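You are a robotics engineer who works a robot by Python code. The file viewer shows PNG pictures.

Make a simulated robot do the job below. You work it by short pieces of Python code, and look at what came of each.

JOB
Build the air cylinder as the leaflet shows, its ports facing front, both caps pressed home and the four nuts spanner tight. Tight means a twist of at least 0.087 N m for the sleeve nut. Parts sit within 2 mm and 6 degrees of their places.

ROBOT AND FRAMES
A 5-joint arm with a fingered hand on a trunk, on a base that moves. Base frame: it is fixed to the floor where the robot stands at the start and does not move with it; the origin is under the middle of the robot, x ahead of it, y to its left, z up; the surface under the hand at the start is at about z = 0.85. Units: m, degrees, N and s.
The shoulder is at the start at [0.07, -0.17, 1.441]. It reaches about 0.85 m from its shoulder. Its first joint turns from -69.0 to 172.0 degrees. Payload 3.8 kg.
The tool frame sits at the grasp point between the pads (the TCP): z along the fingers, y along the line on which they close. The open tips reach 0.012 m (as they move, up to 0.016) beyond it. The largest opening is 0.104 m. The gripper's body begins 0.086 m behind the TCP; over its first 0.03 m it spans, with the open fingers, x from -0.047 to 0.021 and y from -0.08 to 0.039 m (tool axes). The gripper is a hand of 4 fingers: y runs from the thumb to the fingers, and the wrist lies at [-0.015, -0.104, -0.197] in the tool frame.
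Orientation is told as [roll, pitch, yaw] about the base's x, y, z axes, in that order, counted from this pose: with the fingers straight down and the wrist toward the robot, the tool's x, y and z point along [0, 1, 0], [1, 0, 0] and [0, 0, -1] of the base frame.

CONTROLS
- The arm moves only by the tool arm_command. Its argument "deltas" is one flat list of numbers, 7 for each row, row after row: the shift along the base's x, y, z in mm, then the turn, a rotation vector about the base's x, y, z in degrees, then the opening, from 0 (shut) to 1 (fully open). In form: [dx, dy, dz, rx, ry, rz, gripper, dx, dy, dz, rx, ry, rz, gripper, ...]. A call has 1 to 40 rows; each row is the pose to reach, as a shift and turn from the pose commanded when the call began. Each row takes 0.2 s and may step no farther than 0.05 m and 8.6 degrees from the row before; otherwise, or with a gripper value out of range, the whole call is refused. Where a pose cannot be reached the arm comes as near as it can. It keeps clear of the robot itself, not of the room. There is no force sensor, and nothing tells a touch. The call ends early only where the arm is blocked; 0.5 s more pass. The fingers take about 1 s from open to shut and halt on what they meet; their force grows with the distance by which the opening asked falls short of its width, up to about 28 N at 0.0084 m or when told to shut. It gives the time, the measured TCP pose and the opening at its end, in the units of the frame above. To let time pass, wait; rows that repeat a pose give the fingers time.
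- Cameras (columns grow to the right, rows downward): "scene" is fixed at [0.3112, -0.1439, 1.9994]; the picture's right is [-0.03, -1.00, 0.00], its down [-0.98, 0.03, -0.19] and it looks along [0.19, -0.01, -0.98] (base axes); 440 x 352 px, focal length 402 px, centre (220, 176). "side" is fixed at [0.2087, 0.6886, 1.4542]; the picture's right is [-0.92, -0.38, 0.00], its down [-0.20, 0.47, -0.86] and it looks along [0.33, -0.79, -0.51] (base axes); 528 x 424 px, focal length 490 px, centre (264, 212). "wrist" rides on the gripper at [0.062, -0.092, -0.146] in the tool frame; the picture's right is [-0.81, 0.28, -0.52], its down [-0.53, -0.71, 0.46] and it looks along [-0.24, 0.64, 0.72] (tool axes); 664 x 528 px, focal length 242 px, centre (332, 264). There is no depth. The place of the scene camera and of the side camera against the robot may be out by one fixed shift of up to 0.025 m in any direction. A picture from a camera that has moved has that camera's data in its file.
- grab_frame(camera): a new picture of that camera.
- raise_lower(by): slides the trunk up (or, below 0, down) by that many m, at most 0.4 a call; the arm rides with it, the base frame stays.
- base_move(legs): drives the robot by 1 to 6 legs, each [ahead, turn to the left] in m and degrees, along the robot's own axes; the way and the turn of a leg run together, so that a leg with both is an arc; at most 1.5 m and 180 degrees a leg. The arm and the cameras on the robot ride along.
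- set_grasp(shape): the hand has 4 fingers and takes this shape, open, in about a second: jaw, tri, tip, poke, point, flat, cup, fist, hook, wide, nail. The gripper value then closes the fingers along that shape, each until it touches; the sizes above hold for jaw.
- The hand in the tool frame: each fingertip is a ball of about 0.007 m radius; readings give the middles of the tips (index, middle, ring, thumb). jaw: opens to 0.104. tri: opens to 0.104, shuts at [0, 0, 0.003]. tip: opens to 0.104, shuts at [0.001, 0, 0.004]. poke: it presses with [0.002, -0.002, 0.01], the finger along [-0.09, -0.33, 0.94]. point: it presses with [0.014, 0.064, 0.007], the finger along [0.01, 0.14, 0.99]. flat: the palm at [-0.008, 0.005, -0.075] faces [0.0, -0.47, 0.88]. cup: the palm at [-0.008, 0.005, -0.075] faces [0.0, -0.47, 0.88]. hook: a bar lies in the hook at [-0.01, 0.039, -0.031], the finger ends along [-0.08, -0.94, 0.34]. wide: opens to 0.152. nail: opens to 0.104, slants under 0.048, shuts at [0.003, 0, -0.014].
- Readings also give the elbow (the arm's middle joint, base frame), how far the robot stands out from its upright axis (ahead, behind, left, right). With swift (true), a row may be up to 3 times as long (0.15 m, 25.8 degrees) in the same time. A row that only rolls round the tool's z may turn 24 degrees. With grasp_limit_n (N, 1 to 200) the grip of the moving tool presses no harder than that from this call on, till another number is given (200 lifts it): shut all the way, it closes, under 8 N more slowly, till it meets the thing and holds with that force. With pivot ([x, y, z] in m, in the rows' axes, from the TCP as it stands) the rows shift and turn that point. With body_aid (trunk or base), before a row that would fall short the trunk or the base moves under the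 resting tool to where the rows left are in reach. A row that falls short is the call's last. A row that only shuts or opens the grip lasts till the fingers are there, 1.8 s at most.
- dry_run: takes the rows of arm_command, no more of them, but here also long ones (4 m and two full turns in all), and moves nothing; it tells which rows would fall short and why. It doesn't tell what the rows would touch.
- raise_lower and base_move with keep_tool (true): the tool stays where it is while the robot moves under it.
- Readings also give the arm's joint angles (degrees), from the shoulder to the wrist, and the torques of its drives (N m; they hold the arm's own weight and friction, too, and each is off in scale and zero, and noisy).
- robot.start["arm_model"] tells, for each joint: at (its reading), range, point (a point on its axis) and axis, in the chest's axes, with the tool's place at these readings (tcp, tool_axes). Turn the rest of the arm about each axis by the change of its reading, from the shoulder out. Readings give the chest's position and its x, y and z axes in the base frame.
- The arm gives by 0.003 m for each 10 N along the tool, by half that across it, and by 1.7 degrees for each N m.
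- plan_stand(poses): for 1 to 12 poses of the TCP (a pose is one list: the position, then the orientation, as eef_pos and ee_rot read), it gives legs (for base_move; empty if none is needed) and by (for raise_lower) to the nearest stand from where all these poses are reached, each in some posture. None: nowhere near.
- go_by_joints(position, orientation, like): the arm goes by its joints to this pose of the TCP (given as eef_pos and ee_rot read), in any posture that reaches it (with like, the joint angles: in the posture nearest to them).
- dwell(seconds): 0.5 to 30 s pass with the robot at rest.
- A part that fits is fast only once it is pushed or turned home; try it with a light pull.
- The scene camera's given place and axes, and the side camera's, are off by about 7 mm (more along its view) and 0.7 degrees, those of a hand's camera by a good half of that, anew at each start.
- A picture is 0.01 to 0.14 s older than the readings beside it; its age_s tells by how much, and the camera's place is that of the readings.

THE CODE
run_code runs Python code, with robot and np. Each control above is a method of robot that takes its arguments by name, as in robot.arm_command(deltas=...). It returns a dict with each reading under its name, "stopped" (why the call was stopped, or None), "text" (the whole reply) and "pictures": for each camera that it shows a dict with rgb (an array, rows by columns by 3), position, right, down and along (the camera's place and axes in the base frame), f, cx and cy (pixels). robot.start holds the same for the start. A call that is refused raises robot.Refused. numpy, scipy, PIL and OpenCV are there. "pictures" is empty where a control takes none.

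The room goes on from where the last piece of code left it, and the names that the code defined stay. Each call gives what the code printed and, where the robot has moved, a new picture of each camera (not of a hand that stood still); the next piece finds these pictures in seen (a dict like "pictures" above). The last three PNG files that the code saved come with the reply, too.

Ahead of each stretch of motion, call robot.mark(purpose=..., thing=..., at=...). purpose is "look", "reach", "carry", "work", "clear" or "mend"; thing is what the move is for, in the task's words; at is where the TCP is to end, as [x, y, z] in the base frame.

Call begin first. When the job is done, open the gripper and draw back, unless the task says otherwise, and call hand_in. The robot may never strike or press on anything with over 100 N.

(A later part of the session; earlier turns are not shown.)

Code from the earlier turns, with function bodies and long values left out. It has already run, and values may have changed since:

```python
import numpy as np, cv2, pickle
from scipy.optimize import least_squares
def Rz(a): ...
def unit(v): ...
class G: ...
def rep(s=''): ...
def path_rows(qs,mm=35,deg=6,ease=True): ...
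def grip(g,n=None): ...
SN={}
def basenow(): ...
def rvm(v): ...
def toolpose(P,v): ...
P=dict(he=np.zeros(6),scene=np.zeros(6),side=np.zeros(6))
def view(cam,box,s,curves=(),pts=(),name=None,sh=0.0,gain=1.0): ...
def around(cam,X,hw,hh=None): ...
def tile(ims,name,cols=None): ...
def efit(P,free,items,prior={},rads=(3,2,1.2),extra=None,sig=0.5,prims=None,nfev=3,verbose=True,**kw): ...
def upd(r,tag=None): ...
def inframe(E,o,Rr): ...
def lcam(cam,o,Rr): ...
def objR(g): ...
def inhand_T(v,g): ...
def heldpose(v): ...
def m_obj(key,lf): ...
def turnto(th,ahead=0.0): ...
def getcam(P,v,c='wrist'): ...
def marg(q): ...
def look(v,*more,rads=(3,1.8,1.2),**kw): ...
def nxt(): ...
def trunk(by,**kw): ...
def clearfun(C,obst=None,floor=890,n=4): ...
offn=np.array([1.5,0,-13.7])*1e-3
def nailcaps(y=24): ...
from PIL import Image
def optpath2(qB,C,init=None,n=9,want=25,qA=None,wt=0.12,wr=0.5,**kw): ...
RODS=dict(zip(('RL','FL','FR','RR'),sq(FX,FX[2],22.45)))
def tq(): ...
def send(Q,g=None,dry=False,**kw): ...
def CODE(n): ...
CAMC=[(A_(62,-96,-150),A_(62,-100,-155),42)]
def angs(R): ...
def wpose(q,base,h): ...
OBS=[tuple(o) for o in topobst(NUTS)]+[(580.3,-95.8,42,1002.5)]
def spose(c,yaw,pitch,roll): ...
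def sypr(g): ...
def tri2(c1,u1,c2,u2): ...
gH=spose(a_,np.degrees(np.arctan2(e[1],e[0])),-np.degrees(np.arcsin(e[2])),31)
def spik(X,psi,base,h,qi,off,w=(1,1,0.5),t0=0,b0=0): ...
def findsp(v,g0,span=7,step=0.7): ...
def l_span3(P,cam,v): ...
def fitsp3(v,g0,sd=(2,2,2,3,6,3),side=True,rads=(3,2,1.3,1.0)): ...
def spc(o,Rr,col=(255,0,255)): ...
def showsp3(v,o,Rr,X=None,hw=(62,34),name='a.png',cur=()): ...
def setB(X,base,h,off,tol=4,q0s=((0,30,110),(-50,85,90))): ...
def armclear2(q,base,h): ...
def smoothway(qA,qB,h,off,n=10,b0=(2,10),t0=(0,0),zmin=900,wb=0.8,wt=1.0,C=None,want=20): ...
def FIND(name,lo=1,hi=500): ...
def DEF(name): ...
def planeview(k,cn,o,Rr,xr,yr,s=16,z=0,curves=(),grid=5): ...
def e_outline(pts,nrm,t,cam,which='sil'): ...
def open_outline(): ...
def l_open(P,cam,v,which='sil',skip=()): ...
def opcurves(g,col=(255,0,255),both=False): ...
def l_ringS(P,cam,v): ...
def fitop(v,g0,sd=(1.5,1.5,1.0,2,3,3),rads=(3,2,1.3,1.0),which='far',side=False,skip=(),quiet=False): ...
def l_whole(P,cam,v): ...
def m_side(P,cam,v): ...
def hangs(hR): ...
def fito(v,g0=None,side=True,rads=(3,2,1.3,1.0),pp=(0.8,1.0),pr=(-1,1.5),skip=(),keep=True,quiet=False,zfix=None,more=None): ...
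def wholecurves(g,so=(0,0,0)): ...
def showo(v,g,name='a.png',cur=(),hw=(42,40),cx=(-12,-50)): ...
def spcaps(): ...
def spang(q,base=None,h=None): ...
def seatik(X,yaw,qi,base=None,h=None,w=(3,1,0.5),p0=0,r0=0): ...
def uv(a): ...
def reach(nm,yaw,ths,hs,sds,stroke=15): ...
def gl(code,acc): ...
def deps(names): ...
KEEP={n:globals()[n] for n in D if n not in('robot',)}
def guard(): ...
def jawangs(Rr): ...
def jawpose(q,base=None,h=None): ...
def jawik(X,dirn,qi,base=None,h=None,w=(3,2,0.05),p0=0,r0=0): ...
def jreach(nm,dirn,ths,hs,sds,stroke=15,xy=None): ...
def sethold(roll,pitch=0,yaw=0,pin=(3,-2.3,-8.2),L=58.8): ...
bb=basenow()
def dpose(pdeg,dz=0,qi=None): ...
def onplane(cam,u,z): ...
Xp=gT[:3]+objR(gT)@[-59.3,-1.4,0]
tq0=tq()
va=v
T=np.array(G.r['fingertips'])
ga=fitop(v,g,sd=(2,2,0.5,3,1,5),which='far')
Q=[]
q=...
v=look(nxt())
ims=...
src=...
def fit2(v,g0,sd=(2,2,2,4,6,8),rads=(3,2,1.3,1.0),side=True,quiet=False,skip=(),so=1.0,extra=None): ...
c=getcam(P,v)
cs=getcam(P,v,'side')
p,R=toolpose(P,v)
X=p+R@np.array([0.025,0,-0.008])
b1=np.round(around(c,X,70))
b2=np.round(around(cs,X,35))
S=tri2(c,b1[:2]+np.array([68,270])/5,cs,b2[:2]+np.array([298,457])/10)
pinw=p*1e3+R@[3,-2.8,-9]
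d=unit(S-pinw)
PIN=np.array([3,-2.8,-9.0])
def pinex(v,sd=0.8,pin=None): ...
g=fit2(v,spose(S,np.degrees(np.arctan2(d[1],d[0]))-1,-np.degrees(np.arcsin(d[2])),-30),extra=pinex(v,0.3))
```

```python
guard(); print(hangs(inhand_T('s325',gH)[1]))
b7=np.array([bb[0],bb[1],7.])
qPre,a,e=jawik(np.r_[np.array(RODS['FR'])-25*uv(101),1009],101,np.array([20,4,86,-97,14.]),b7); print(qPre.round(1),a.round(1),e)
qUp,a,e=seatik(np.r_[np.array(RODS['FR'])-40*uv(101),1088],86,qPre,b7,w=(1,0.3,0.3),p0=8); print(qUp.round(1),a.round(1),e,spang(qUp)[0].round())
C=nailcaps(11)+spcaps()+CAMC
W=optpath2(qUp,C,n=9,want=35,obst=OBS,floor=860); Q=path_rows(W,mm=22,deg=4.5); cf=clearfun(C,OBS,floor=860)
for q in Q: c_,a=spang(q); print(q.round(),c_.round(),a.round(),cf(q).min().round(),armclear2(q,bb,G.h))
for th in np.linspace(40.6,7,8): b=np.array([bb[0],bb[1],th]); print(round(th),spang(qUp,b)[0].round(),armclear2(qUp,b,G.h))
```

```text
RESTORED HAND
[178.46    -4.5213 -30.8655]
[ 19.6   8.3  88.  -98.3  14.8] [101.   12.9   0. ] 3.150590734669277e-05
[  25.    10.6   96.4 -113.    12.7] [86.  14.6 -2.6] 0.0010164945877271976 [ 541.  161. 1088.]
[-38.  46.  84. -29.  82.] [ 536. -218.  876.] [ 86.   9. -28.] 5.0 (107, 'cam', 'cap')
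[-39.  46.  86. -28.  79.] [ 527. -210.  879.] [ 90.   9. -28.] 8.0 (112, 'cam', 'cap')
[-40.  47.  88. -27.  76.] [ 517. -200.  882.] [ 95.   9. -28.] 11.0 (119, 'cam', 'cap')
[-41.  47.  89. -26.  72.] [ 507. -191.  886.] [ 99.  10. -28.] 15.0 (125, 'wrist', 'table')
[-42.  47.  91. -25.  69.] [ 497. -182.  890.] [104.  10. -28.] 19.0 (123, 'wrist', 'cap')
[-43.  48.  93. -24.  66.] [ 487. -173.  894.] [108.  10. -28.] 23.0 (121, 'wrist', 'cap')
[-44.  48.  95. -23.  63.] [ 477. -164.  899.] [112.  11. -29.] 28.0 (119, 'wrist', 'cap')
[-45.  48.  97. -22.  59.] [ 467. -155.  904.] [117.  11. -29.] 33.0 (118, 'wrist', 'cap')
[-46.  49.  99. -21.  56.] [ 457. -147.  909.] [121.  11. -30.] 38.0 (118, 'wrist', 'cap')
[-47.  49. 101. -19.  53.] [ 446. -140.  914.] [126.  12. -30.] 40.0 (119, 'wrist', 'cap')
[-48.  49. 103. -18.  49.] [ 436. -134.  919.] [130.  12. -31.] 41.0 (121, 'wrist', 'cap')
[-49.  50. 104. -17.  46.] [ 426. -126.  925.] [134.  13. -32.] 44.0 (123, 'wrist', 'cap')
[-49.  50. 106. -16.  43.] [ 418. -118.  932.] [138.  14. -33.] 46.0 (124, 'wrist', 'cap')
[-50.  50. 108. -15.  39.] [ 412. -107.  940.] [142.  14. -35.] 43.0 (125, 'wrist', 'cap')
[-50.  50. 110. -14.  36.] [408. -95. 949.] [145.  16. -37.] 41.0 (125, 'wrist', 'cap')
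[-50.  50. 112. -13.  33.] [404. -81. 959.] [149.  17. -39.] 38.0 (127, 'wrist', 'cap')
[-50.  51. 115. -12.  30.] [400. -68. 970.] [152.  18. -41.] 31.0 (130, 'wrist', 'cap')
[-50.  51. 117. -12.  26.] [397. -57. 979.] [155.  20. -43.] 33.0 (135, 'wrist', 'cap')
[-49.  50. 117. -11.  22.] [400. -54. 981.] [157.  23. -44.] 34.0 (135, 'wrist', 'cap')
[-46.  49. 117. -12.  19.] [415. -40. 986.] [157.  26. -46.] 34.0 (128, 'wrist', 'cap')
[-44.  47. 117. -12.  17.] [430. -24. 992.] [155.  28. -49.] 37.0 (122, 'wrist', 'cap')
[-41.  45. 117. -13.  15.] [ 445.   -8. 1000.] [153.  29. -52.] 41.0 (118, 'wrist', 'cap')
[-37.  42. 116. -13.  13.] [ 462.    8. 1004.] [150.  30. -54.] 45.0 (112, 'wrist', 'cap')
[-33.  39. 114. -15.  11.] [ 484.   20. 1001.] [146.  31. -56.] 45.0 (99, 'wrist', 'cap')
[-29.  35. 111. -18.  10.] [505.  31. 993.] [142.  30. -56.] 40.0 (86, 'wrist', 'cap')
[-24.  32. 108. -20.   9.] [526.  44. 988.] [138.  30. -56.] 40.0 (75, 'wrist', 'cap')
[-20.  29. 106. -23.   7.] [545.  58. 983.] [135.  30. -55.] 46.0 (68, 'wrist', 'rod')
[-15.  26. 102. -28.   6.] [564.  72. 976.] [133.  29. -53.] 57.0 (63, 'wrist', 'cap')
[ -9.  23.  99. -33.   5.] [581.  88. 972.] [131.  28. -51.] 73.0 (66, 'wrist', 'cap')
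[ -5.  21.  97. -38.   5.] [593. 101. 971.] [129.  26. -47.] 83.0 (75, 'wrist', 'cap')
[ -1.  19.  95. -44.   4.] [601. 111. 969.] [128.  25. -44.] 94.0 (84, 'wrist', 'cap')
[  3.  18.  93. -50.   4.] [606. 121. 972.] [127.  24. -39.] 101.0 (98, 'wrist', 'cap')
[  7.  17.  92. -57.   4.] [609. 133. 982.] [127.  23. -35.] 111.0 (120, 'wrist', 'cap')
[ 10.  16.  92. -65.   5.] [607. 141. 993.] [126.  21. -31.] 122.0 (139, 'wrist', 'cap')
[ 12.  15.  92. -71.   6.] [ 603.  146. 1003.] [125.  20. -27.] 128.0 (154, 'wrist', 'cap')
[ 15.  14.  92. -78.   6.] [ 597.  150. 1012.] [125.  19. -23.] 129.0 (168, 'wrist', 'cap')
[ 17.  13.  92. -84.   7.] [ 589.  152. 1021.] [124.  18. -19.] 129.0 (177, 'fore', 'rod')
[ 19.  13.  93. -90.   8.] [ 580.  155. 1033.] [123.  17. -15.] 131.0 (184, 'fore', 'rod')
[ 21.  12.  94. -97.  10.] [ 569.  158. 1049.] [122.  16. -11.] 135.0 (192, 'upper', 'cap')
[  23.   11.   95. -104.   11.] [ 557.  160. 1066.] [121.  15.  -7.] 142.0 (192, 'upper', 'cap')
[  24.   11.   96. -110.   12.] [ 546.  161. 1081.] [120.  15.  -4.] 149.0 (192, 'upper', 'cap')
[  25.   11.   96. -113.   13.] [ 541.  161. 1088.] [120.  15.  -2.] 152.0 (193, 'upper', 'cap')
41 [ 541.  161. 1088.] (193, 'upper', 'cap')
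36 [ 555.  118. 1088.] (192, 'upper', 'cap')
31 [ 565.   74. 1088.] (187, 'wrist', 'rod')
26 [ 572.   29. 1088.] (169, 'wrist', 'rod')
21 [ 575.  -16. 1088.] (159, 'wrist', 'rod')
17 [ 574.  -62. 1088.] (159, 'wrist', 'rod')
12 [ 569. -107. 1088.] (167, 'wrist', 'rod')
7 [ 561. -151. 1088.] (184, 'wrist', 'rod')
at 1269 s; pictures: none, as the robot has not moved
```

```python
KEEP.pop('HAND'); 
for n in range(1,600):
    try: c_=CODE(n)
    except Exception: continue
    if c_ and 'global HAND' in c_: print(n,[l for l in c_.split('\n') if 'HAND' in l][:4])
def viaopt(qA,qB,Xs,base=None,h=None,C=None,want=25,wr=0.25,wp=0.15):
    """joint path whose nut seat passes near the points Xs, smooth in joints and in the spanner's angles"""
    n=len(Xs)+1; t=np.arange(1,n)/n; x0=np.array([qA+s*(qB-qA) for s in t]); Xs=np.array(Xs,float)
    def f(x):
        Q=np.r_[[qA],x.reshape(-1,5),[qB]]; F=[spang(q,base,h) for q in Q]; X=np.array([c for c,a in F]); A=np.unwrap(np.array([a for c,a in F]),axis=0,period=360)
        return np.r_[0.25*np.diff(Q,axis=0).ravel(),0.35*np.diff(Q,2,axis=0).ravel(),0.6*(X[1:-1]-Xs).ravel(),wr*np.diff(A,axis=0).ravel(),wp*(A[1:-1,1]-8),5*np.array([max(2.5-marg(q),0) for q in Q[1:-1]])]
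    return list(least_squares(f,x0.ravel(),max_nfev=40).x.reshape(-1,5))+[qB]
W=viaopt(G.q,qUp,[(541,-217,935),(545,-200,1000),(552,-160,1060),(560,-90,1095),(562,-5,1100),(555,80,1095)],wr=0.5,wp=0.5)
Q=path_rows(W,mm=22,deg=4.5)
for q in Q: c_,a=spang(q); print(q.round(),c_.round(),a.round(),cf(q).min().round(),armclear2(q,bb,G.h))
```

```text
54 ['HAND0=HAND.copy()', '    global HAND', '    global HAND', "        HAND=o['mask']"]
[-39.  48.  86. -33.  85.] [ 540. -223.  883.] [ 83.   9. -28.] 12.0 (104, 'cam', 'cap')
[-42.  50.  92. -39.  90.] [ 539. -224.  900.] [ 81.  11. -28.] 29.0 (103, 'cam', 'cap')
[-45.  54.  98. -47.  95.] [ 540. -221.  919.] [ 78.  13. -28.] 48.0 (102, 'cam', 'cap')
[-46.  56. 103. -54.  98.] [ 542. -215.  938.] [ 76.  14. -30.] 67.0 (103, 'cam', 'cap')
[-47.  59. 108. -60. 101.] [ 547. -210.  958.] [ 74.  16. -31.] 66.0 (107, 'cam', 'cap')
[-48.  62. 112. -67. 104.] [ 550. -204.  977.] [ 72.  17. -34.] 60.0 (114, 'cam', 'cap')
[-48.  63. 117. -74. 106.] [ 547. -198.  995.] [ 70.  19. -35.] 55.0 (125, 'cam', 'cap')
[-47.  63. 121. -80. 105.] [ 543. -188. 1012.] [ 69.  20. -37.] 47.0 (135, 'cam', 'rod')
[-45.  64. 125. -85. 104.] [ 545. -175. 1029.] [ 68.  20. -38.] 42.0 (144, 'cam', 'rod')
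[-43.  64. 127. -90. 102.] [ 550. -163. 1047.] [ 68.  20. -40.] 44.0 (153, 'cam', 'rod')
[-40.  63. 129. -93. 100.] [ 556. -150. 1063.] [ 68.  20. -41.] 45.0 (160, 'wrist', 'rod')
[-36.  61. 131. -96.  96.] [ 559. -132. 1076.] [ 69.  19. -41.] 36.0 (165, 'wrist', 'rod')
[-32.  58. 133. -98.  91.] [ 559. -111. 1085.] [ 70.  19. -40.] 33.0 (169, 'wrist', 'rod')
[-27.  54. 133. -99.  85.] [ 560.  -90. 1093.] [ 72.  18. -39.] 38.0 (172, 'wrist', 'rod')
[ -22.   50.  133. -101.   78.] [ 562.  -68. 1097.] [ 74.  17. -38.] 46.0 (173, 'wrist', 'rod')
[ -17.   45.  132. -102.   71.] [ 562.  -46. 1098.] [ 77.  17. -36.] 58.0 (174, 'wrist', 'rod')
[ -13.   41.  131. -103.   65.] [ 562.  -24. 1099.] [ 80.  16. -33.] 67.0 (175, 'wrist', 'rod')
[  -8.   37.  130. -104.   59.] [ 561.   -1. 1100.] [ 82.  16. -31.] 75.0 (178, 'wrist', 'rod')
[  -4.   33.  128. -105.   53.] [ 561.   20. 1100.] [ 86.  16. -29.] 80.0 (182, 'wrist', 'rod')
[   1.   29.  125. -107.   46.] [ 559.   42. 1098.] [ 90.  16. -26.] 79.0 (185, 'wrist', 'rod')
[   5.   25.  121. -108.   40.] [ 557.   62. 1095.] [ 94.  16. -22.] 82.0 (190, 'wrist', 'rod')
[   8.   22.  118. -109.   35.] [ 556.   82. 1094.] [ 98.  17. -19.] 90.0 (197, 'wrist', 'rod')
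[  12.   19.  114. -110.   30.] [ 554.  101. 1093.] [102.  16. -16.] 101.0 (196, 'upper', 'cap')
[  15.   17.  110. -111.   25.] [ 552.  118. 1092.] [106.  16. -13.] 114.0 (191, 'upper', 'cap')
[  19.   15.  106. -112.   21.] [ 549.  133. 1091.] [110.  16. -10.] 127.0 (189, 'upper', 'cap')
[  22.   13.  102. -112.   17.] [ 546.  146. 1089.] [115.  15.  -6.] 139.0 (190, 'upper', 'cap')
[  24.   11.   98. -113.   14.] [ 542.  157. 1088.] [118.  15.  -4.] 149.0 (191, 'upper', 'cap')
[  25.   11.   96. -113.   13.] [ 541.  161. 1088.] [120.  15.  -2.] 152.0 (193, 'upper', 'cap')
at 1269 s; pictures: none, as the robot has not moved
```

```python
gA=g.copy(); vA=v
upd(robot.dwell(seconds=4)); v=look(nxt()); print(np.array(G.r['fingertips'])[[0,3]]*1e3,G.w)
g=fit2(v,heldpose(v),extra=pinex(v,0.3))
a_,b_=[SN[k] for k in (vA,v)]
ims=[]
for k in (vA,v):
    p,R=toolpose(P,k); X=p+R@np.array([0.035,0,-0.005]); c=getcam(P,k); ims.append(view(c,around(c,X,60),7,sh=0.6,curves=opcurves(gA)))
tile(ims,'a.png',cols=2)
```

```text
n 100 med|r| 0.12
s353 [-0.66  0.12 -0.55 -0.01 -0.03 -0.02] +- [0.14 0.06 0.15 0.04 0.06 0.04]
corr mm [1.52 0.03 2.09] deg [-0.23 -0.14  0.54]
[[  4.1   7.9 -14.1]
 [  1.7 -12.4 -14.8]] 0.0047
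n 145 med|r| 0.42
seat [ 540.54 -222.    873.45] ypr [ 83.7  10.9 -31.4] jaw [106.7  20.6 -26.4] +- [0.33 0.12 0.61 0.32 0.79 1.71] so [-0.2 -0.1 -0.1]
  in hand [59.9 -4.9  3.1] ypr [-0.9 11.  32.5] pinch [ 3.6 -2.8 -8.6]
at 1273 s; pictures: scene, wrist, side, a.png
```

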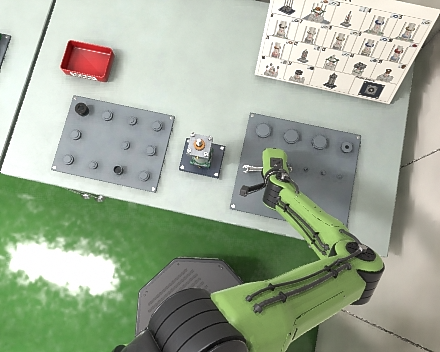

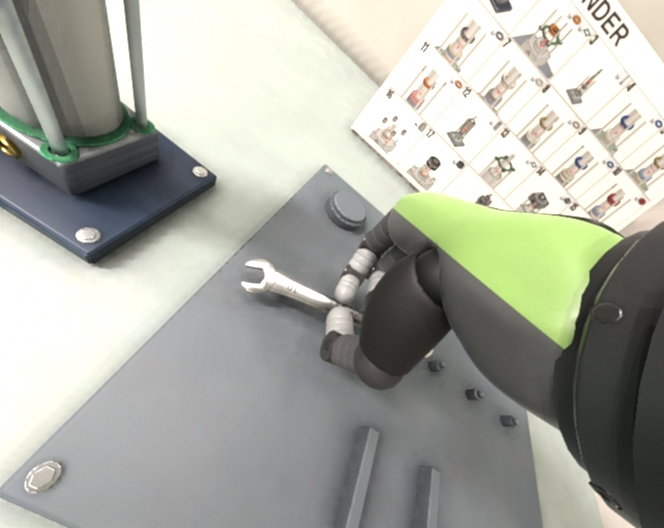

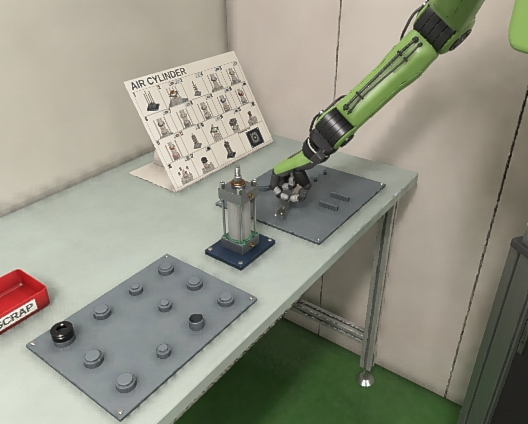

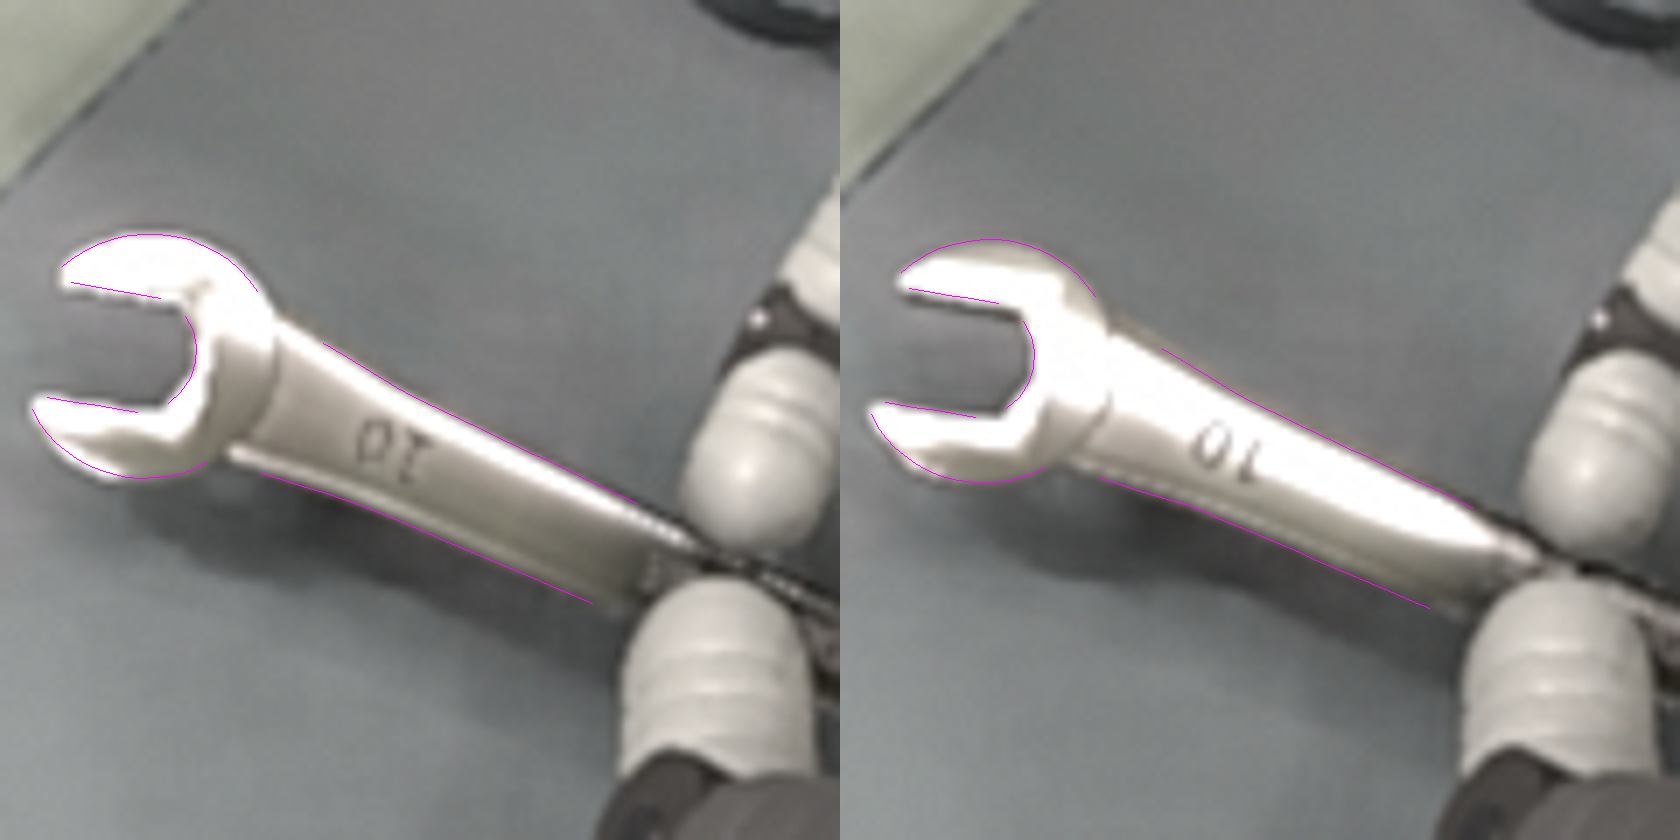

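```python
gB=g.copy(); vB=v
upd(robot.dwell(seconds=5)); v=look(nxt()); print(np.array(G.r['fingertips'])[[0,3]]*1e3,G.w)
g=fit2(v,gB,extra=pinex(v,0.3))
ims=[]
for cn,hw,s_ in (('wrist',60,5),('side',30,10)):
  for k in (vA,vB,v):
    p,R=toolpose(P,vA); X=p+R@np.array([0.03,0,-0.005]); c=getcam(P,k,cn); ims.append(view(c,around(getcam(P,vA,cn),X,hw),s_,sh=0.6,gain=1.0 if cn=='wrist' else 1.3))
tile(ims,'a.png',cols=3)
```

```text
n 100 med|r| 0.13
s354 [-0.7   0.07 -0.51 -0.06 -0.02 -0.03] +- [0.14 0.06 0.15 0.04 0.06 0.04]
corr mm [1.49 0.05 2.1 ] deg [-0.22 -0.14  0.54]
[[  4.1   7.9 -14.1]
 [  1.7 -12.4 -14.8]] 0.0047
n 145 med|r| 0.42
seat [ 540.65 -222.03  873.23] ypr [ 83.6  11.1 -31.6] jaw [106.7  21.  -26.5] +- [0.33 0.12 0.61 0.36 0.8  1.82] so [-0.2 -0.3  0.1]
  in hand [59.87 -4.75  3.33] ypr [-0.8 11.2 32.8] pinch [ 3.6 -2.8 -8.6]
at 1278 s; pictures: scene, wrist, side, a.png
```

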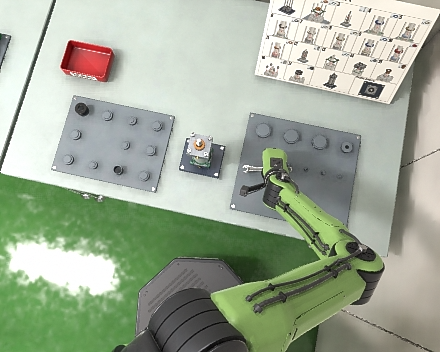

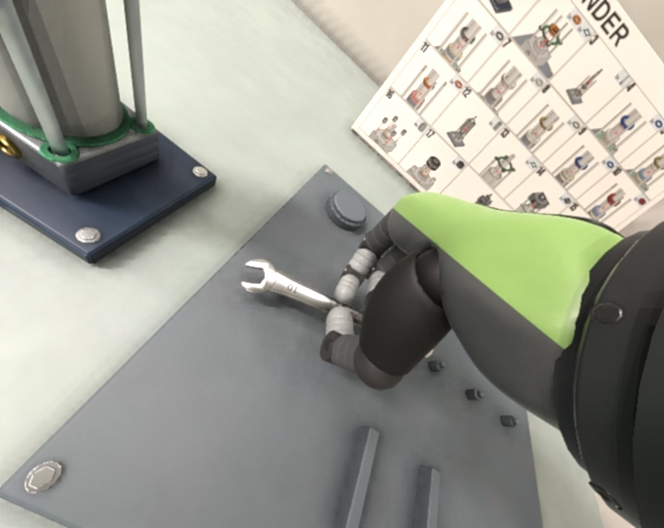

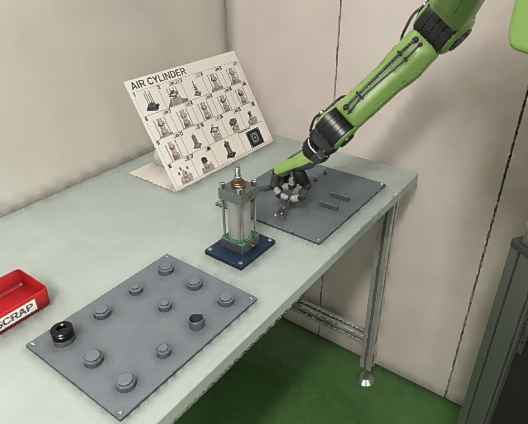

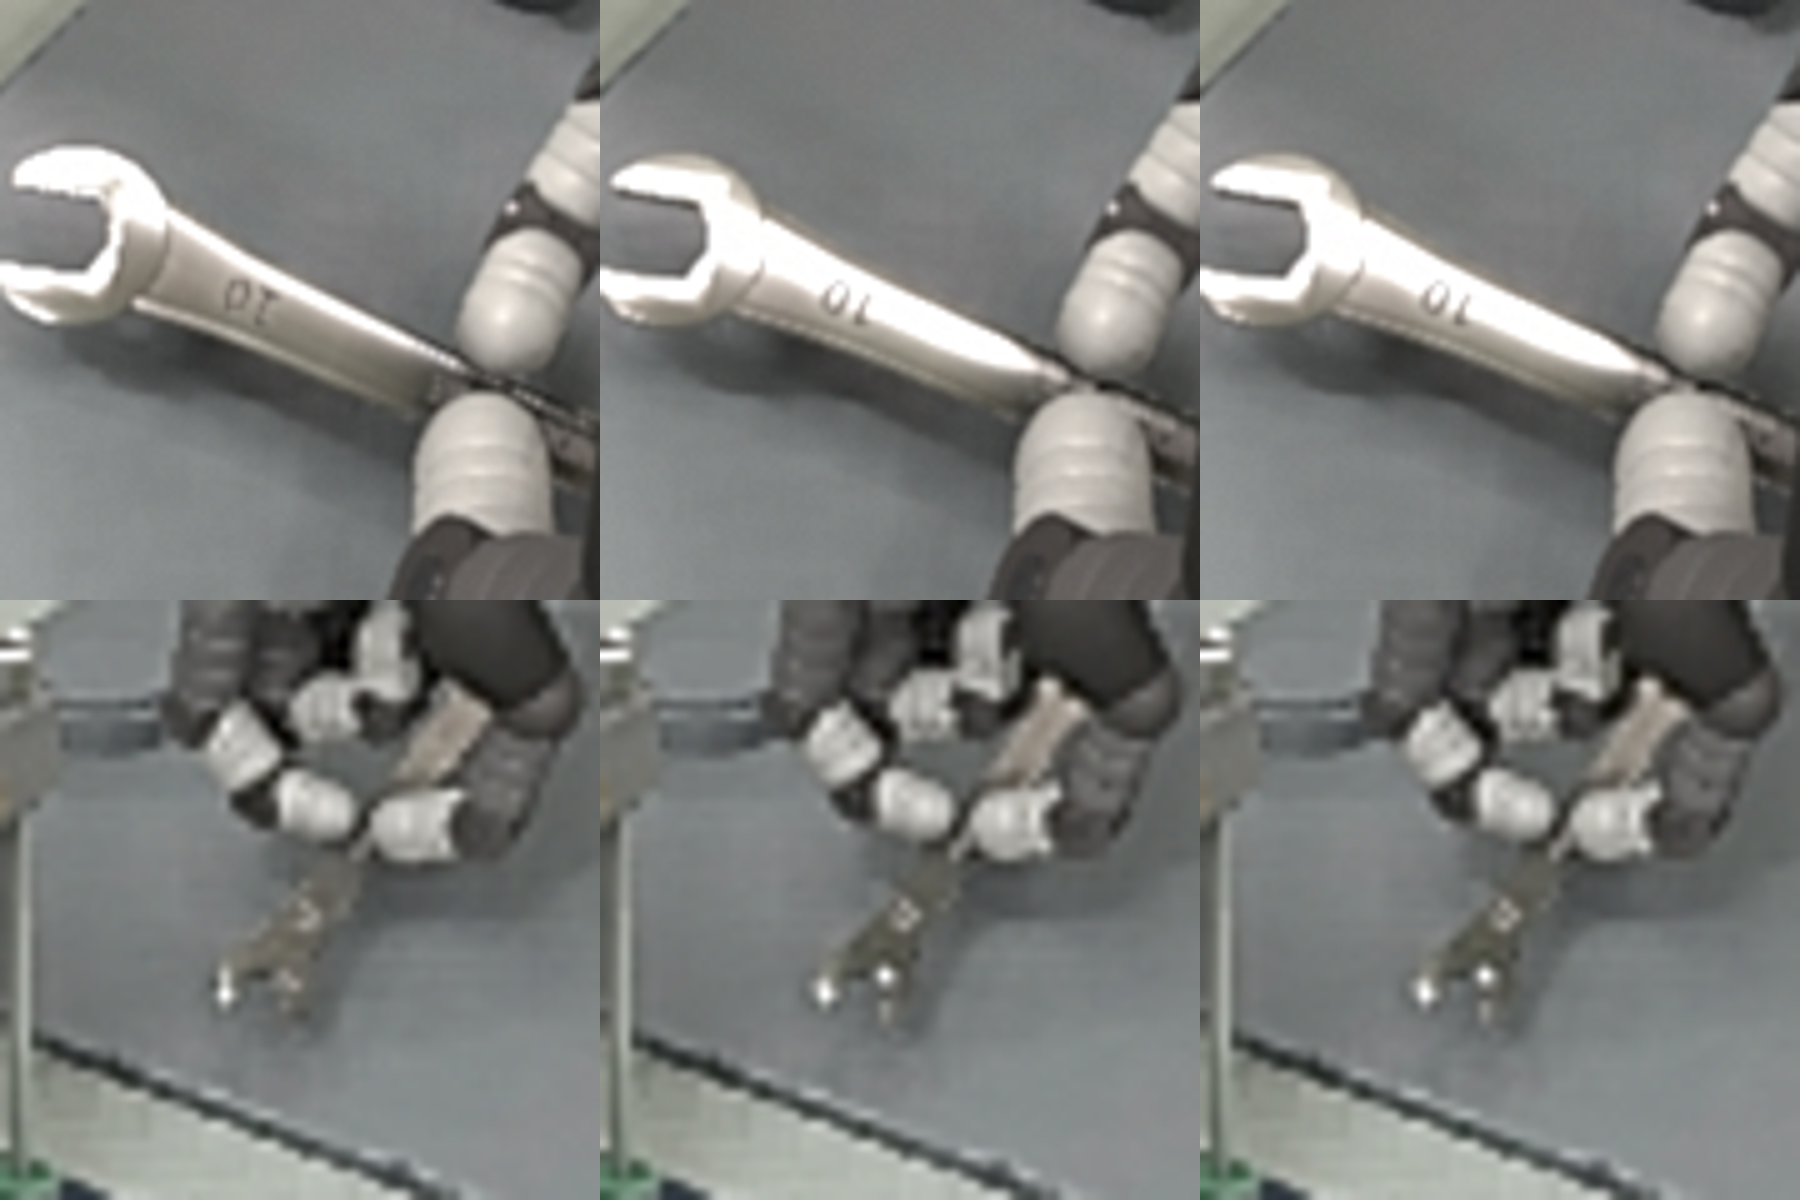

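```python
guard(); G.ho,G.hR=inhand_T(v,g)
b5=np.array([bb[0],bb[1],5.])
qPre,a,e=jawik(np.r_[np.array(RODS['FR'])-25*uv(101),1009],101,qPre,b5); print(qPre.round(1),a.round(1),e)
qUp,a,e=seatik(np.r_[np.array(RODS['FR'])-40*uv(101),1088],86,qPre,b5,w=(1,0.3,0.3),p0=8); print(qUp.round(1),a.round(1),e,spang(qUp)[0].round())
W=viaopt(G.q,qUp,[(541,-217,935),(545,-200,1000),(552,-160,1062),(560,-90,1098),(562,0,1102),(555,95,1096)],wr=0.5,wp=0.5)
Q=path_rows(W,mm=22,deg=4.2); C=nailcaps(11)+spcaps()+CAMC; cf=clearfun(C,OBS,floor=860)
print(len(Q),min(cf(q).min() for q in Q[4:]),min(armclear2(q,bb,G.h)[0] for q in Q))
robot.mark(purpose='carry',thing='spanner',at=list(wpose(qUp,b5,G.h)[0]*1e-3))
send(Q,0); print(np.array(G.r['fingertips'])[[0,3]]*1e3,G.w)
assert G.w>0.0035 and np.array(G.r['fingertips'])[0,1]-np.array(G.r['fingertips'])[3,1]>0.018
turnto(5.0); rep()
v=look(nxt(),rads=(8,5,3,1.8,1.2)); print(np.array(G.r['fingertips'])[[0,3]]*1e3,G.w)
g=fit2(v,heldpose(v),extra=pinex(v,0.3)); showo(v,g,hw=(55,35),cx=(-25,-50))
```

```text
[ 22.6   6.4  83.8 -99.8  13.8] [101.   14.2   0. ] 3.291208853628998e-05
[  26.7    8.5   94.  -113.    11.7] [86.1 15.6 -4.9] 0.0017225268231643547 [ 534.  179. 1088.]
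30 35.266641358958076 103
[[  4.1   7.9 -14.1]
 [  1.7 -12.4 -14.8]] 0.0046
 t1286.5 p [ 0.5572 -0.2089  1.095 ] rpy [ -6.6  27.4 -12.8] w0.0046 h1.4835 base [ 0.0349 -0.0256  5.2   ] | meas-model mm [ 1.6 -0.5  2.1] deg [-0.  -0.1  0.5]
n 245 med|r| 0.13
s355 [-0.83  0.1  -0.35 -0.03  0.01 -0.05] +- [0.19 0.19 0.16 0.04 0.04 0.02]
corr mm [ 0.35 -0.7   2.03] deg [-0.04 -0.11  0.43]
[[  4.1   7.9 -14.1]
 [  1.7 -12.4 -14.8]] 0.0046
n 154 med|r| 0.34
seat [ 559.29 -149.88 1087.72] ypr [89.7 16.   0.1] jaw [104.2  15.5   4.2] +- [0.07 0.15 0.62 0.31 0.66 1.67] so [-0.3 -0.2  0.2]
  in hand [59.4  -5.49  4.21] ypr [-3.5 13.4 28. ] pinch [ 3.8 -0.9 -9.8]
at 1287 s; pictures: scene, wrist, side, a.png
```

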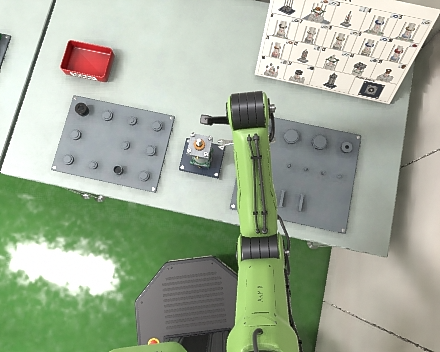

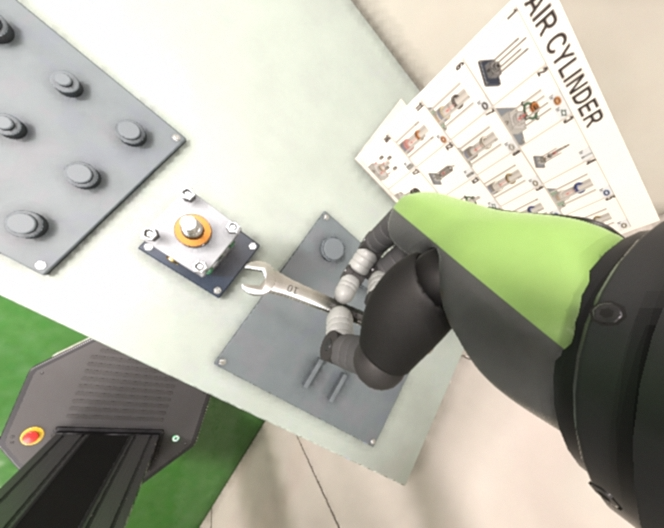

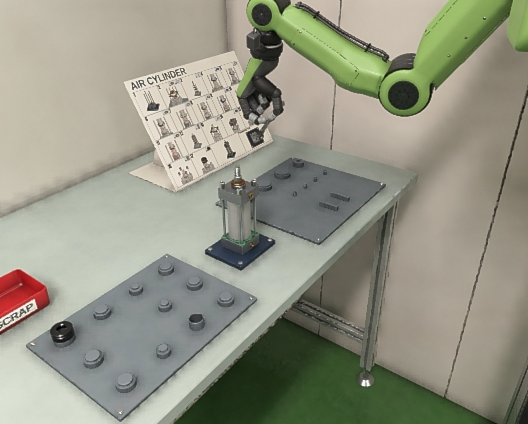

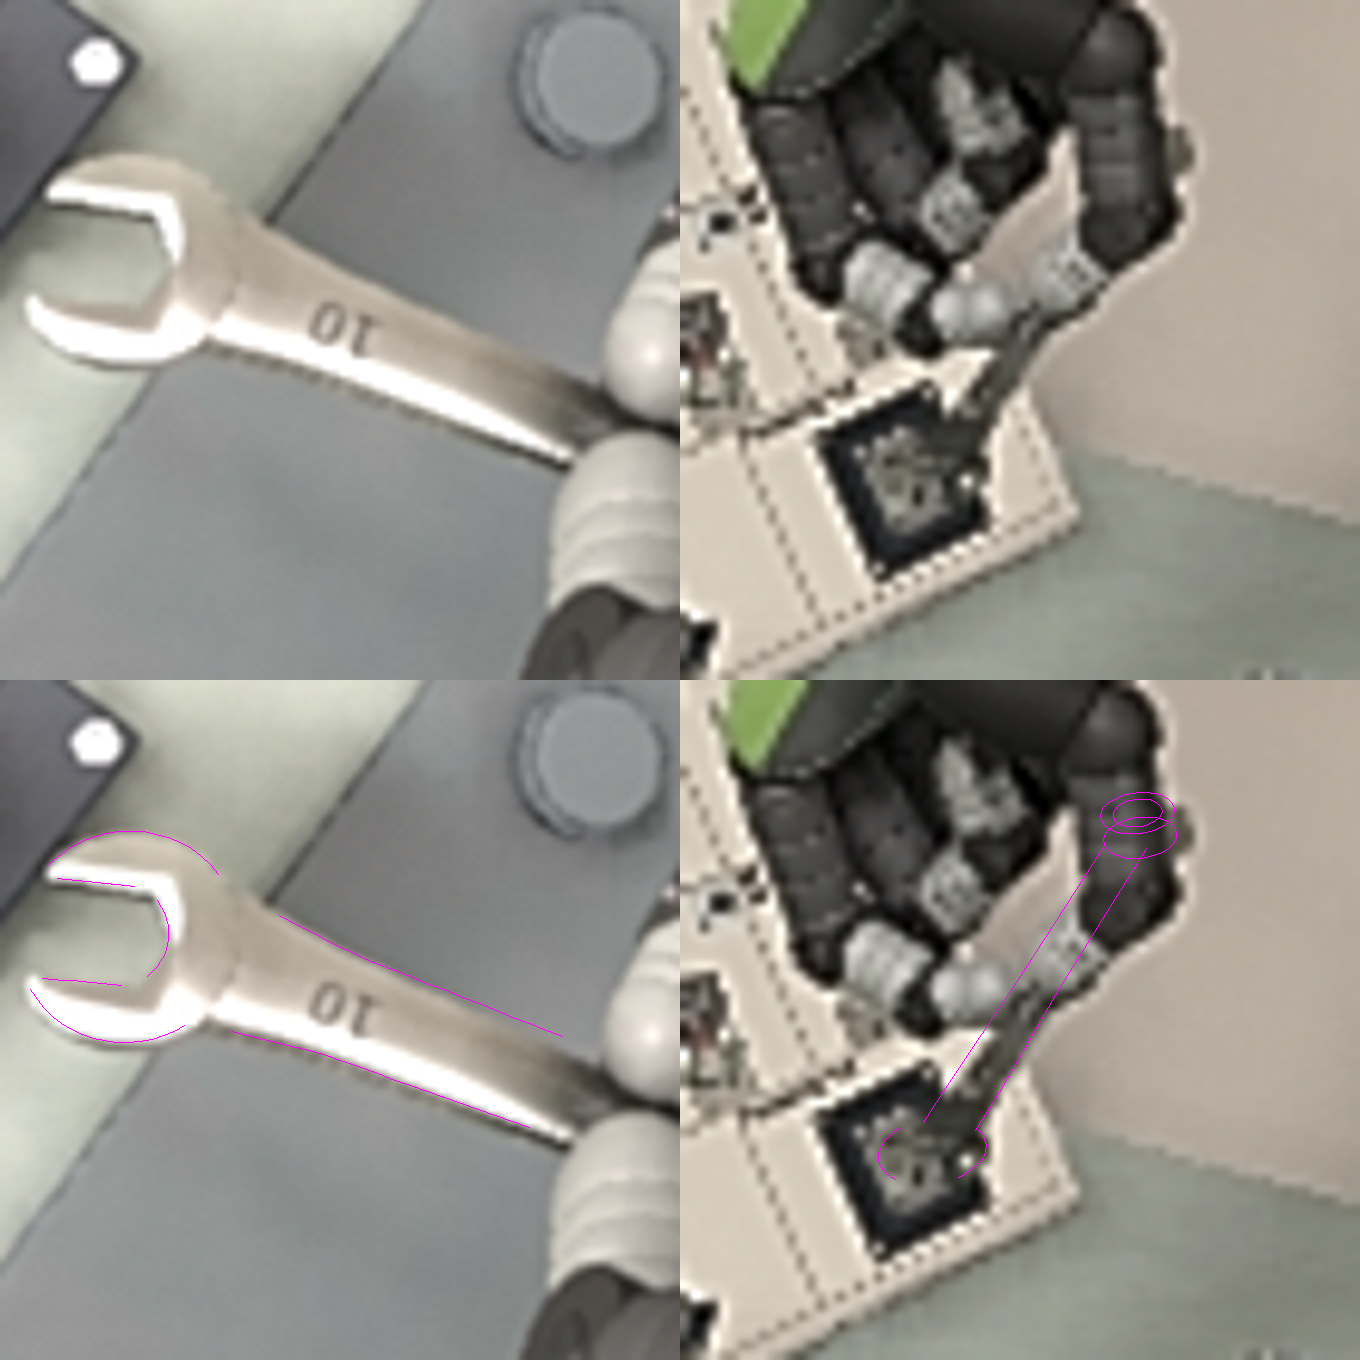

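```python
guard(); gH2=heldpose(v); P['so']=np.zeros(3); print(gH2[:3],sypr(gH2),jawangs(objR(gH2)))
showo(v,gH2,hw=(50,30),cx=(-25,-55))
ims=[]
for k in ('s354',v):
    p,R=toolpose(P,k); ims.append(planeview(k,'wrist',(p+R@G.ho)*1e3,R@G.hR,(-62,14),(-15,15),s=22,z=2.1,curves=[p_ for p_,n_,t_ in open_outline().values()]))
W_=Image.new('RGB',(ims[0].width,2*ims[0].height)); [W_.paste(im,(0,i*im.height)) for i,im in enumerate(ims)]; W_.save('b.png')
```

```text
[ 560.4243 -149.5587 1088.1058] [86.1969 15.3974 -4.8815] [101.9426  16.1239  -0.6031]
at 1287 s; pictures: a.png, b.png
```

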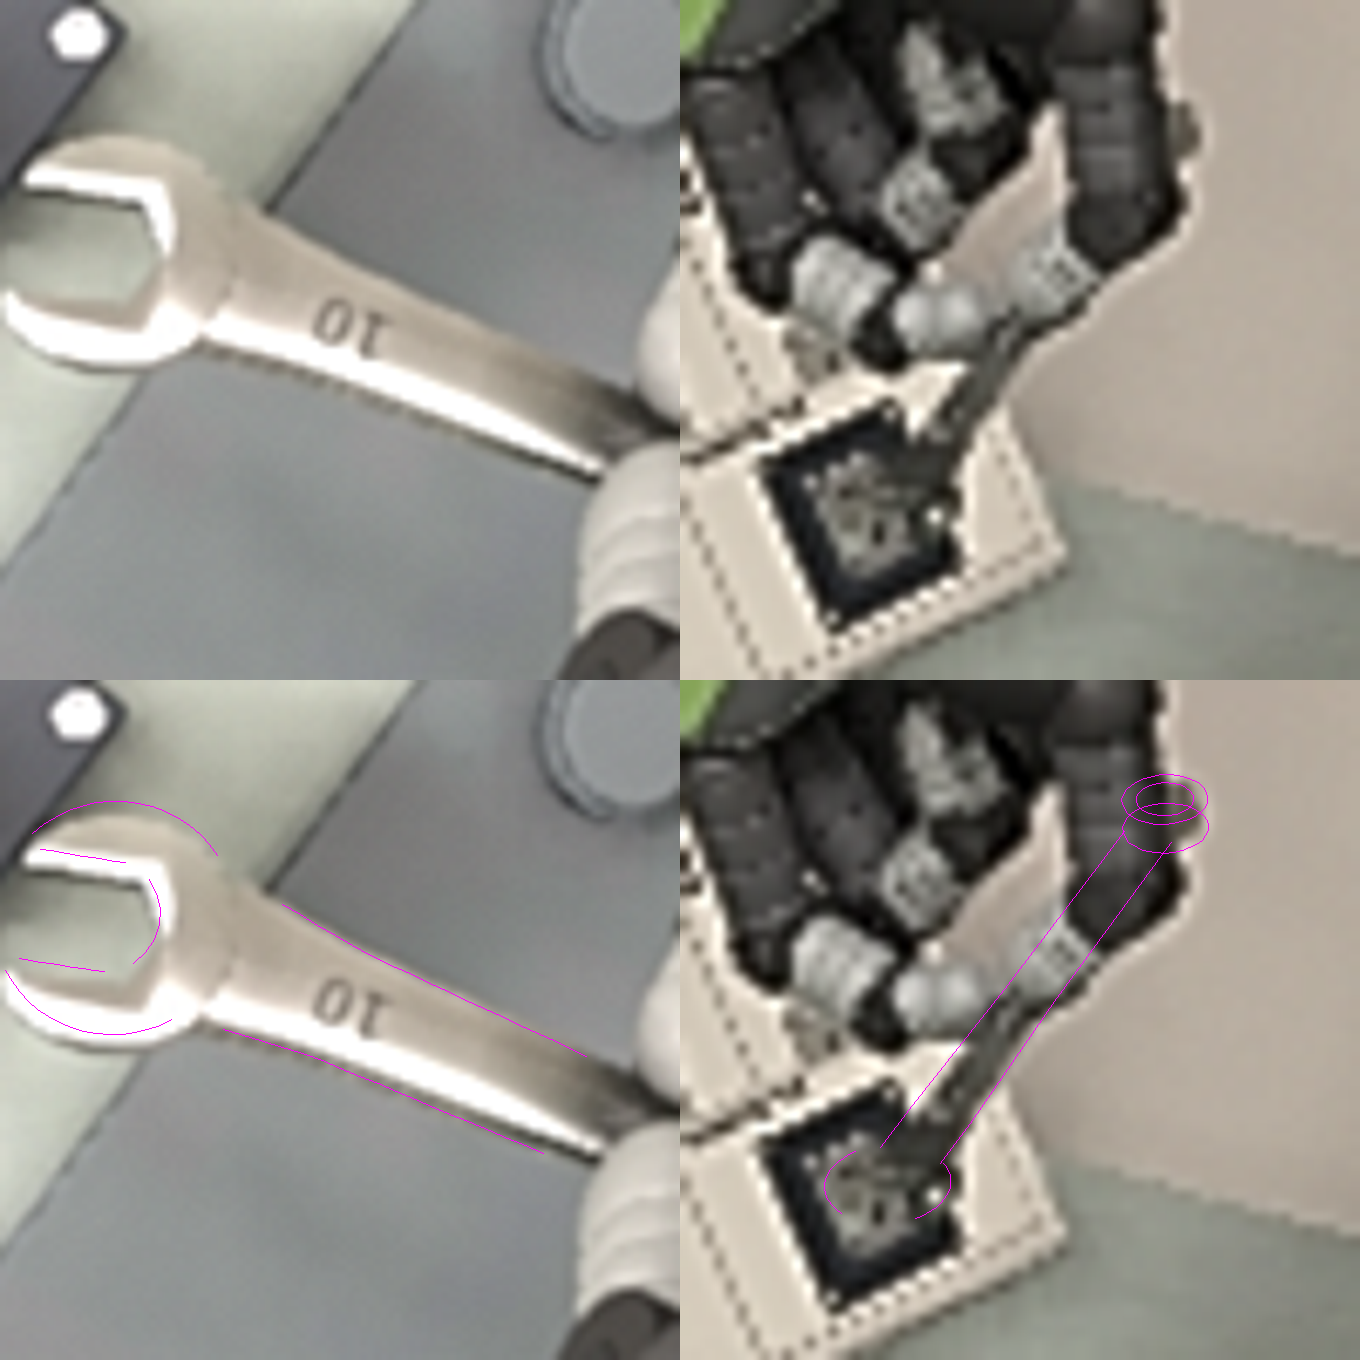

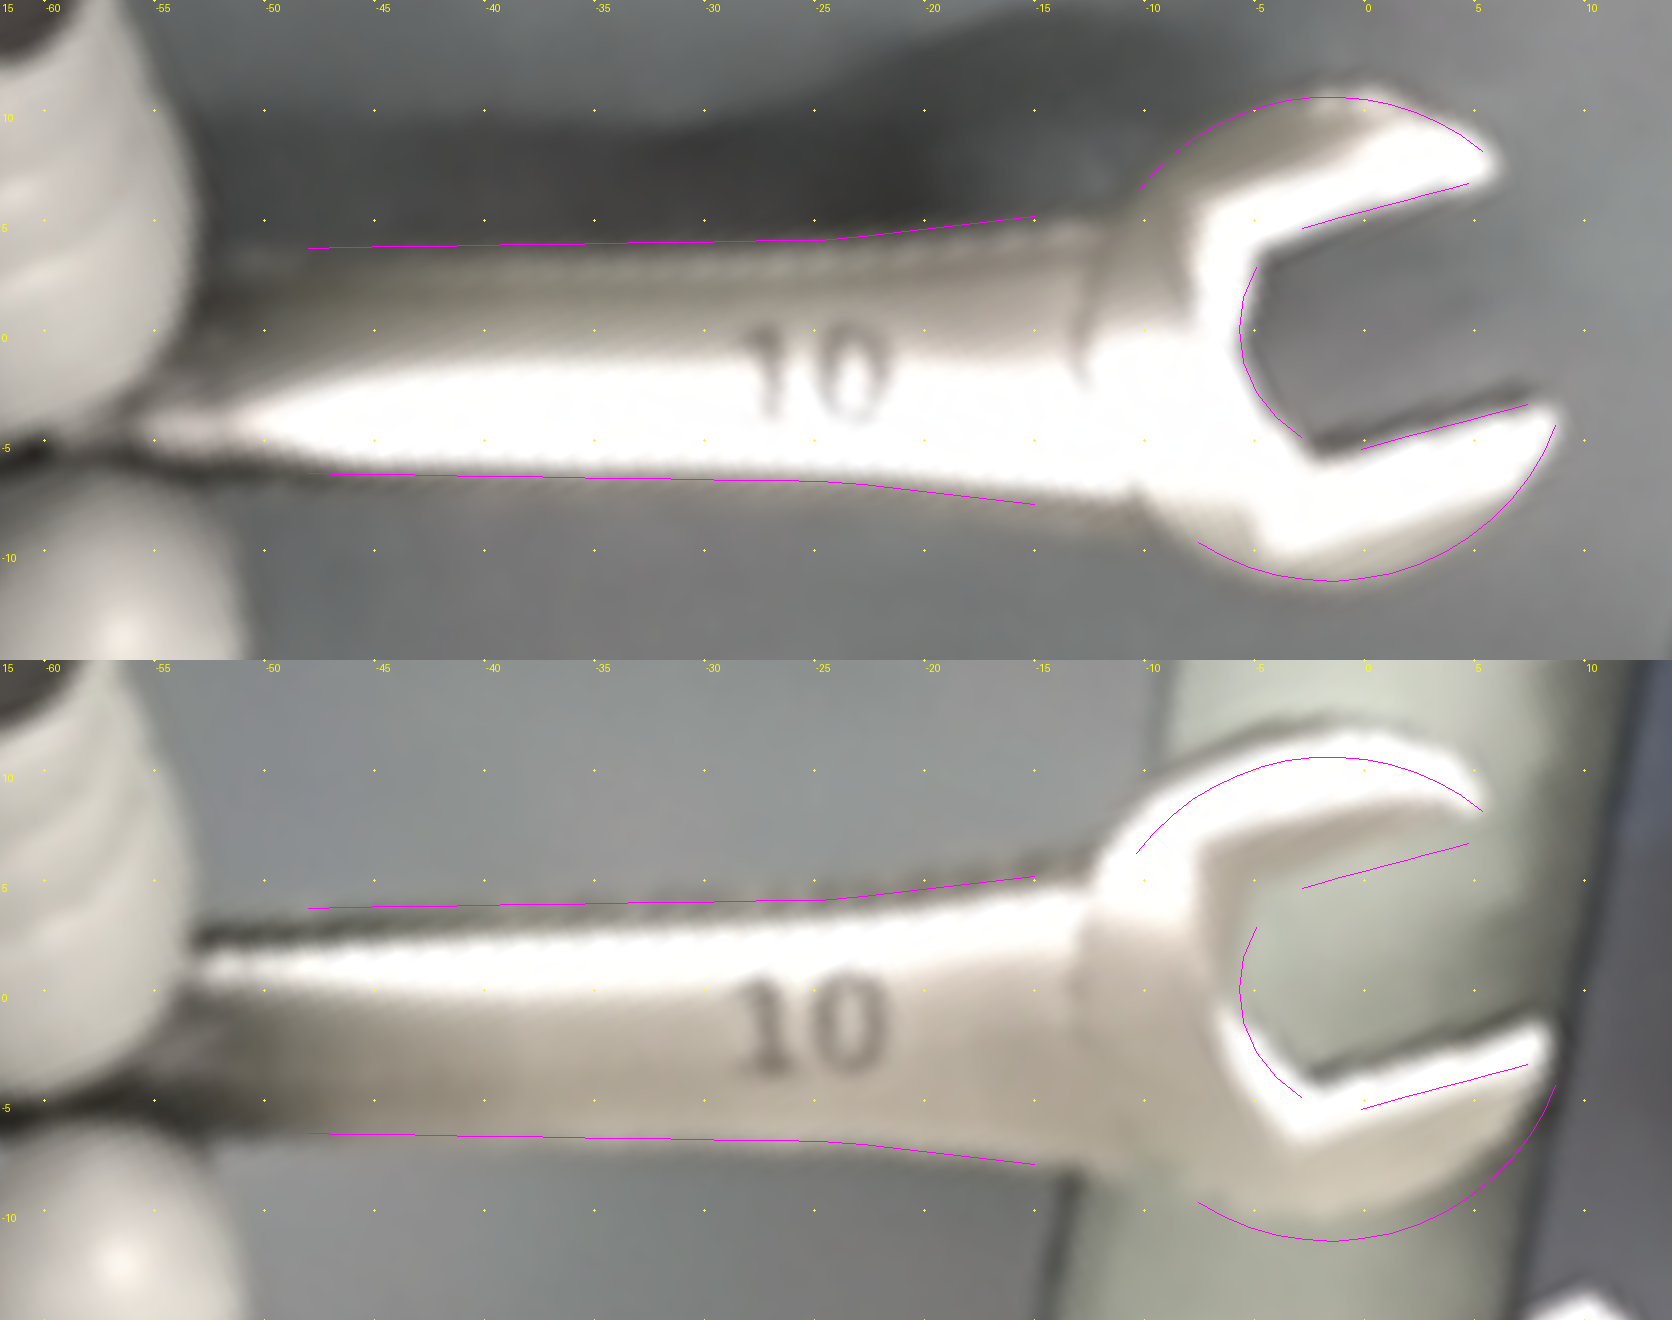

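```python
def sethold2(seat,yaw,pitch,roll):
    G.hR=Rz(yaw)@rvm(np.array([0,-pitch,0.]))@rvm(np.array([-roll/np.cos(np.radians(pitch)),0,0.]))@np.diag([1.,-1,-1]); G.ho=np.array(seat,float)*1e-3
sethold2((59.3,-5.7,4.2),-2.0,12.6,31); print(hangs(G.hR),G.ho*1e3+G.hR@[-57.5,-1.4,0])
NR={k:np.array(RODS[k],float) for k in RODS}
Q=[];q=G.q
for back,z in ((38,1082),(35,1066),(31,1048),(27,1031),(24,1018),(22,1011),(21,1009.5)):
    q,a,e=jawik(np.r_[NR['FR']-back*uv(101),z],101,q); Q.append(q); print(q.round(1),a.round(1),round(e,2))
robot.mark(purpose='carry',thing='spanner',at=list(wpose(q,basenow(),G.h)[0]*1e-3))
send(np.array(Q),0); rep(); v=look(nxt()); print(np.array(G.r['fingertips'])[[0,3]]*1e3,G.w,tq())
def hexc(c,yaw,z,r=5.0): a=np.radians(yaw+30+60*np.arange(7)); return np.c_[c[0]+r/0.866*np.cos(a),c[1]+r/0.866*np.sin(a),np.full(7,z)]
def showj(v,g,nm,hexy,name='a.png',hw=(36,22),back=8):
    ims=[]; cur=[(hexc(NR[nm],hexy,z)*1e-3,(0,200,0)) for z in (1013.2,1002)]
    X=0.5*(np.r_[NR[nm],1008]+g[:3])*1e-3
    for k in (0,1):
        for cn,h in zip(('wrist','side'),hw):
            c=getcam(P,v,cn); ims.append(view(c,around(c,X,h),360/h,sh=0.5,gain=1.0 if cn=='wrist' else 1.2,curves=(cur+opcurves(g,both=cn=='side')) if k else ()))
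    tile(ims,name,cols=2)
g=heldpose(v); print(g[:3],jawangs(objR(g))); showj(v,g,'FR',11)
```

```text
[-2.     12.6    30.9145] [ 3.4212 -2.5576 -9.0625]
[  25.3    8.6   94.9 -111.5   14.2] [101.   16.3   0. ] 0.0
[  24.2    8.1   93.3 -108.8   14.6] [101.   15.9   0. ] 0.0
[  23.1    7.6   91.2 -105.7   14.9] [101.   15.4   0. ] 0.0
[  22.2    7.    89.  -102.7   15.2] [101.   14.9   0. ] 0.0
[  21.6    6.7   87.2 -100.4   15.4] [101.   14.5   0. ] 0.0
[ 21.3   6.4  86.2 -99.1  15.6] [101.   14.3   0. ] 0.0
[ 21.2   6.3  86.  -98.8  15.6] [101.   14.2   0. ] 0.0
 t1288.2 p [ 0.5517 -0.1921  1.0141] rpy [ -3.9  27.1 -13.6] w0.0046 h1.4835 base [ 0.0349 -0.0256  5.2   ] | meas-model mm [ 0.7 -0.7  2. ] deg [-0.1 -0.   0.7]
n 219 med|r| 0.12
s356 [-0.13 -0.74  0.45 -0.1  -0.12 -0.04] +- [0.14 0.13 0.12 0.03 0.04 0.02]
corr mm [ 0.33 -0.53  2.34] deg [-0.15 -0.14  0.66]
[[  4.1   7.9 -14.1]
 [  1.7 -12.4 -14.8]] 0.0046 [17.01  1.29  1.37  8.26  0.06  0.24  0.02]
[ 556.663  -132.6571 1009.7014] [101.2556  14.2782  -0.0073]
at 1288 s; pictures: scene, wrist, side, a.png
```

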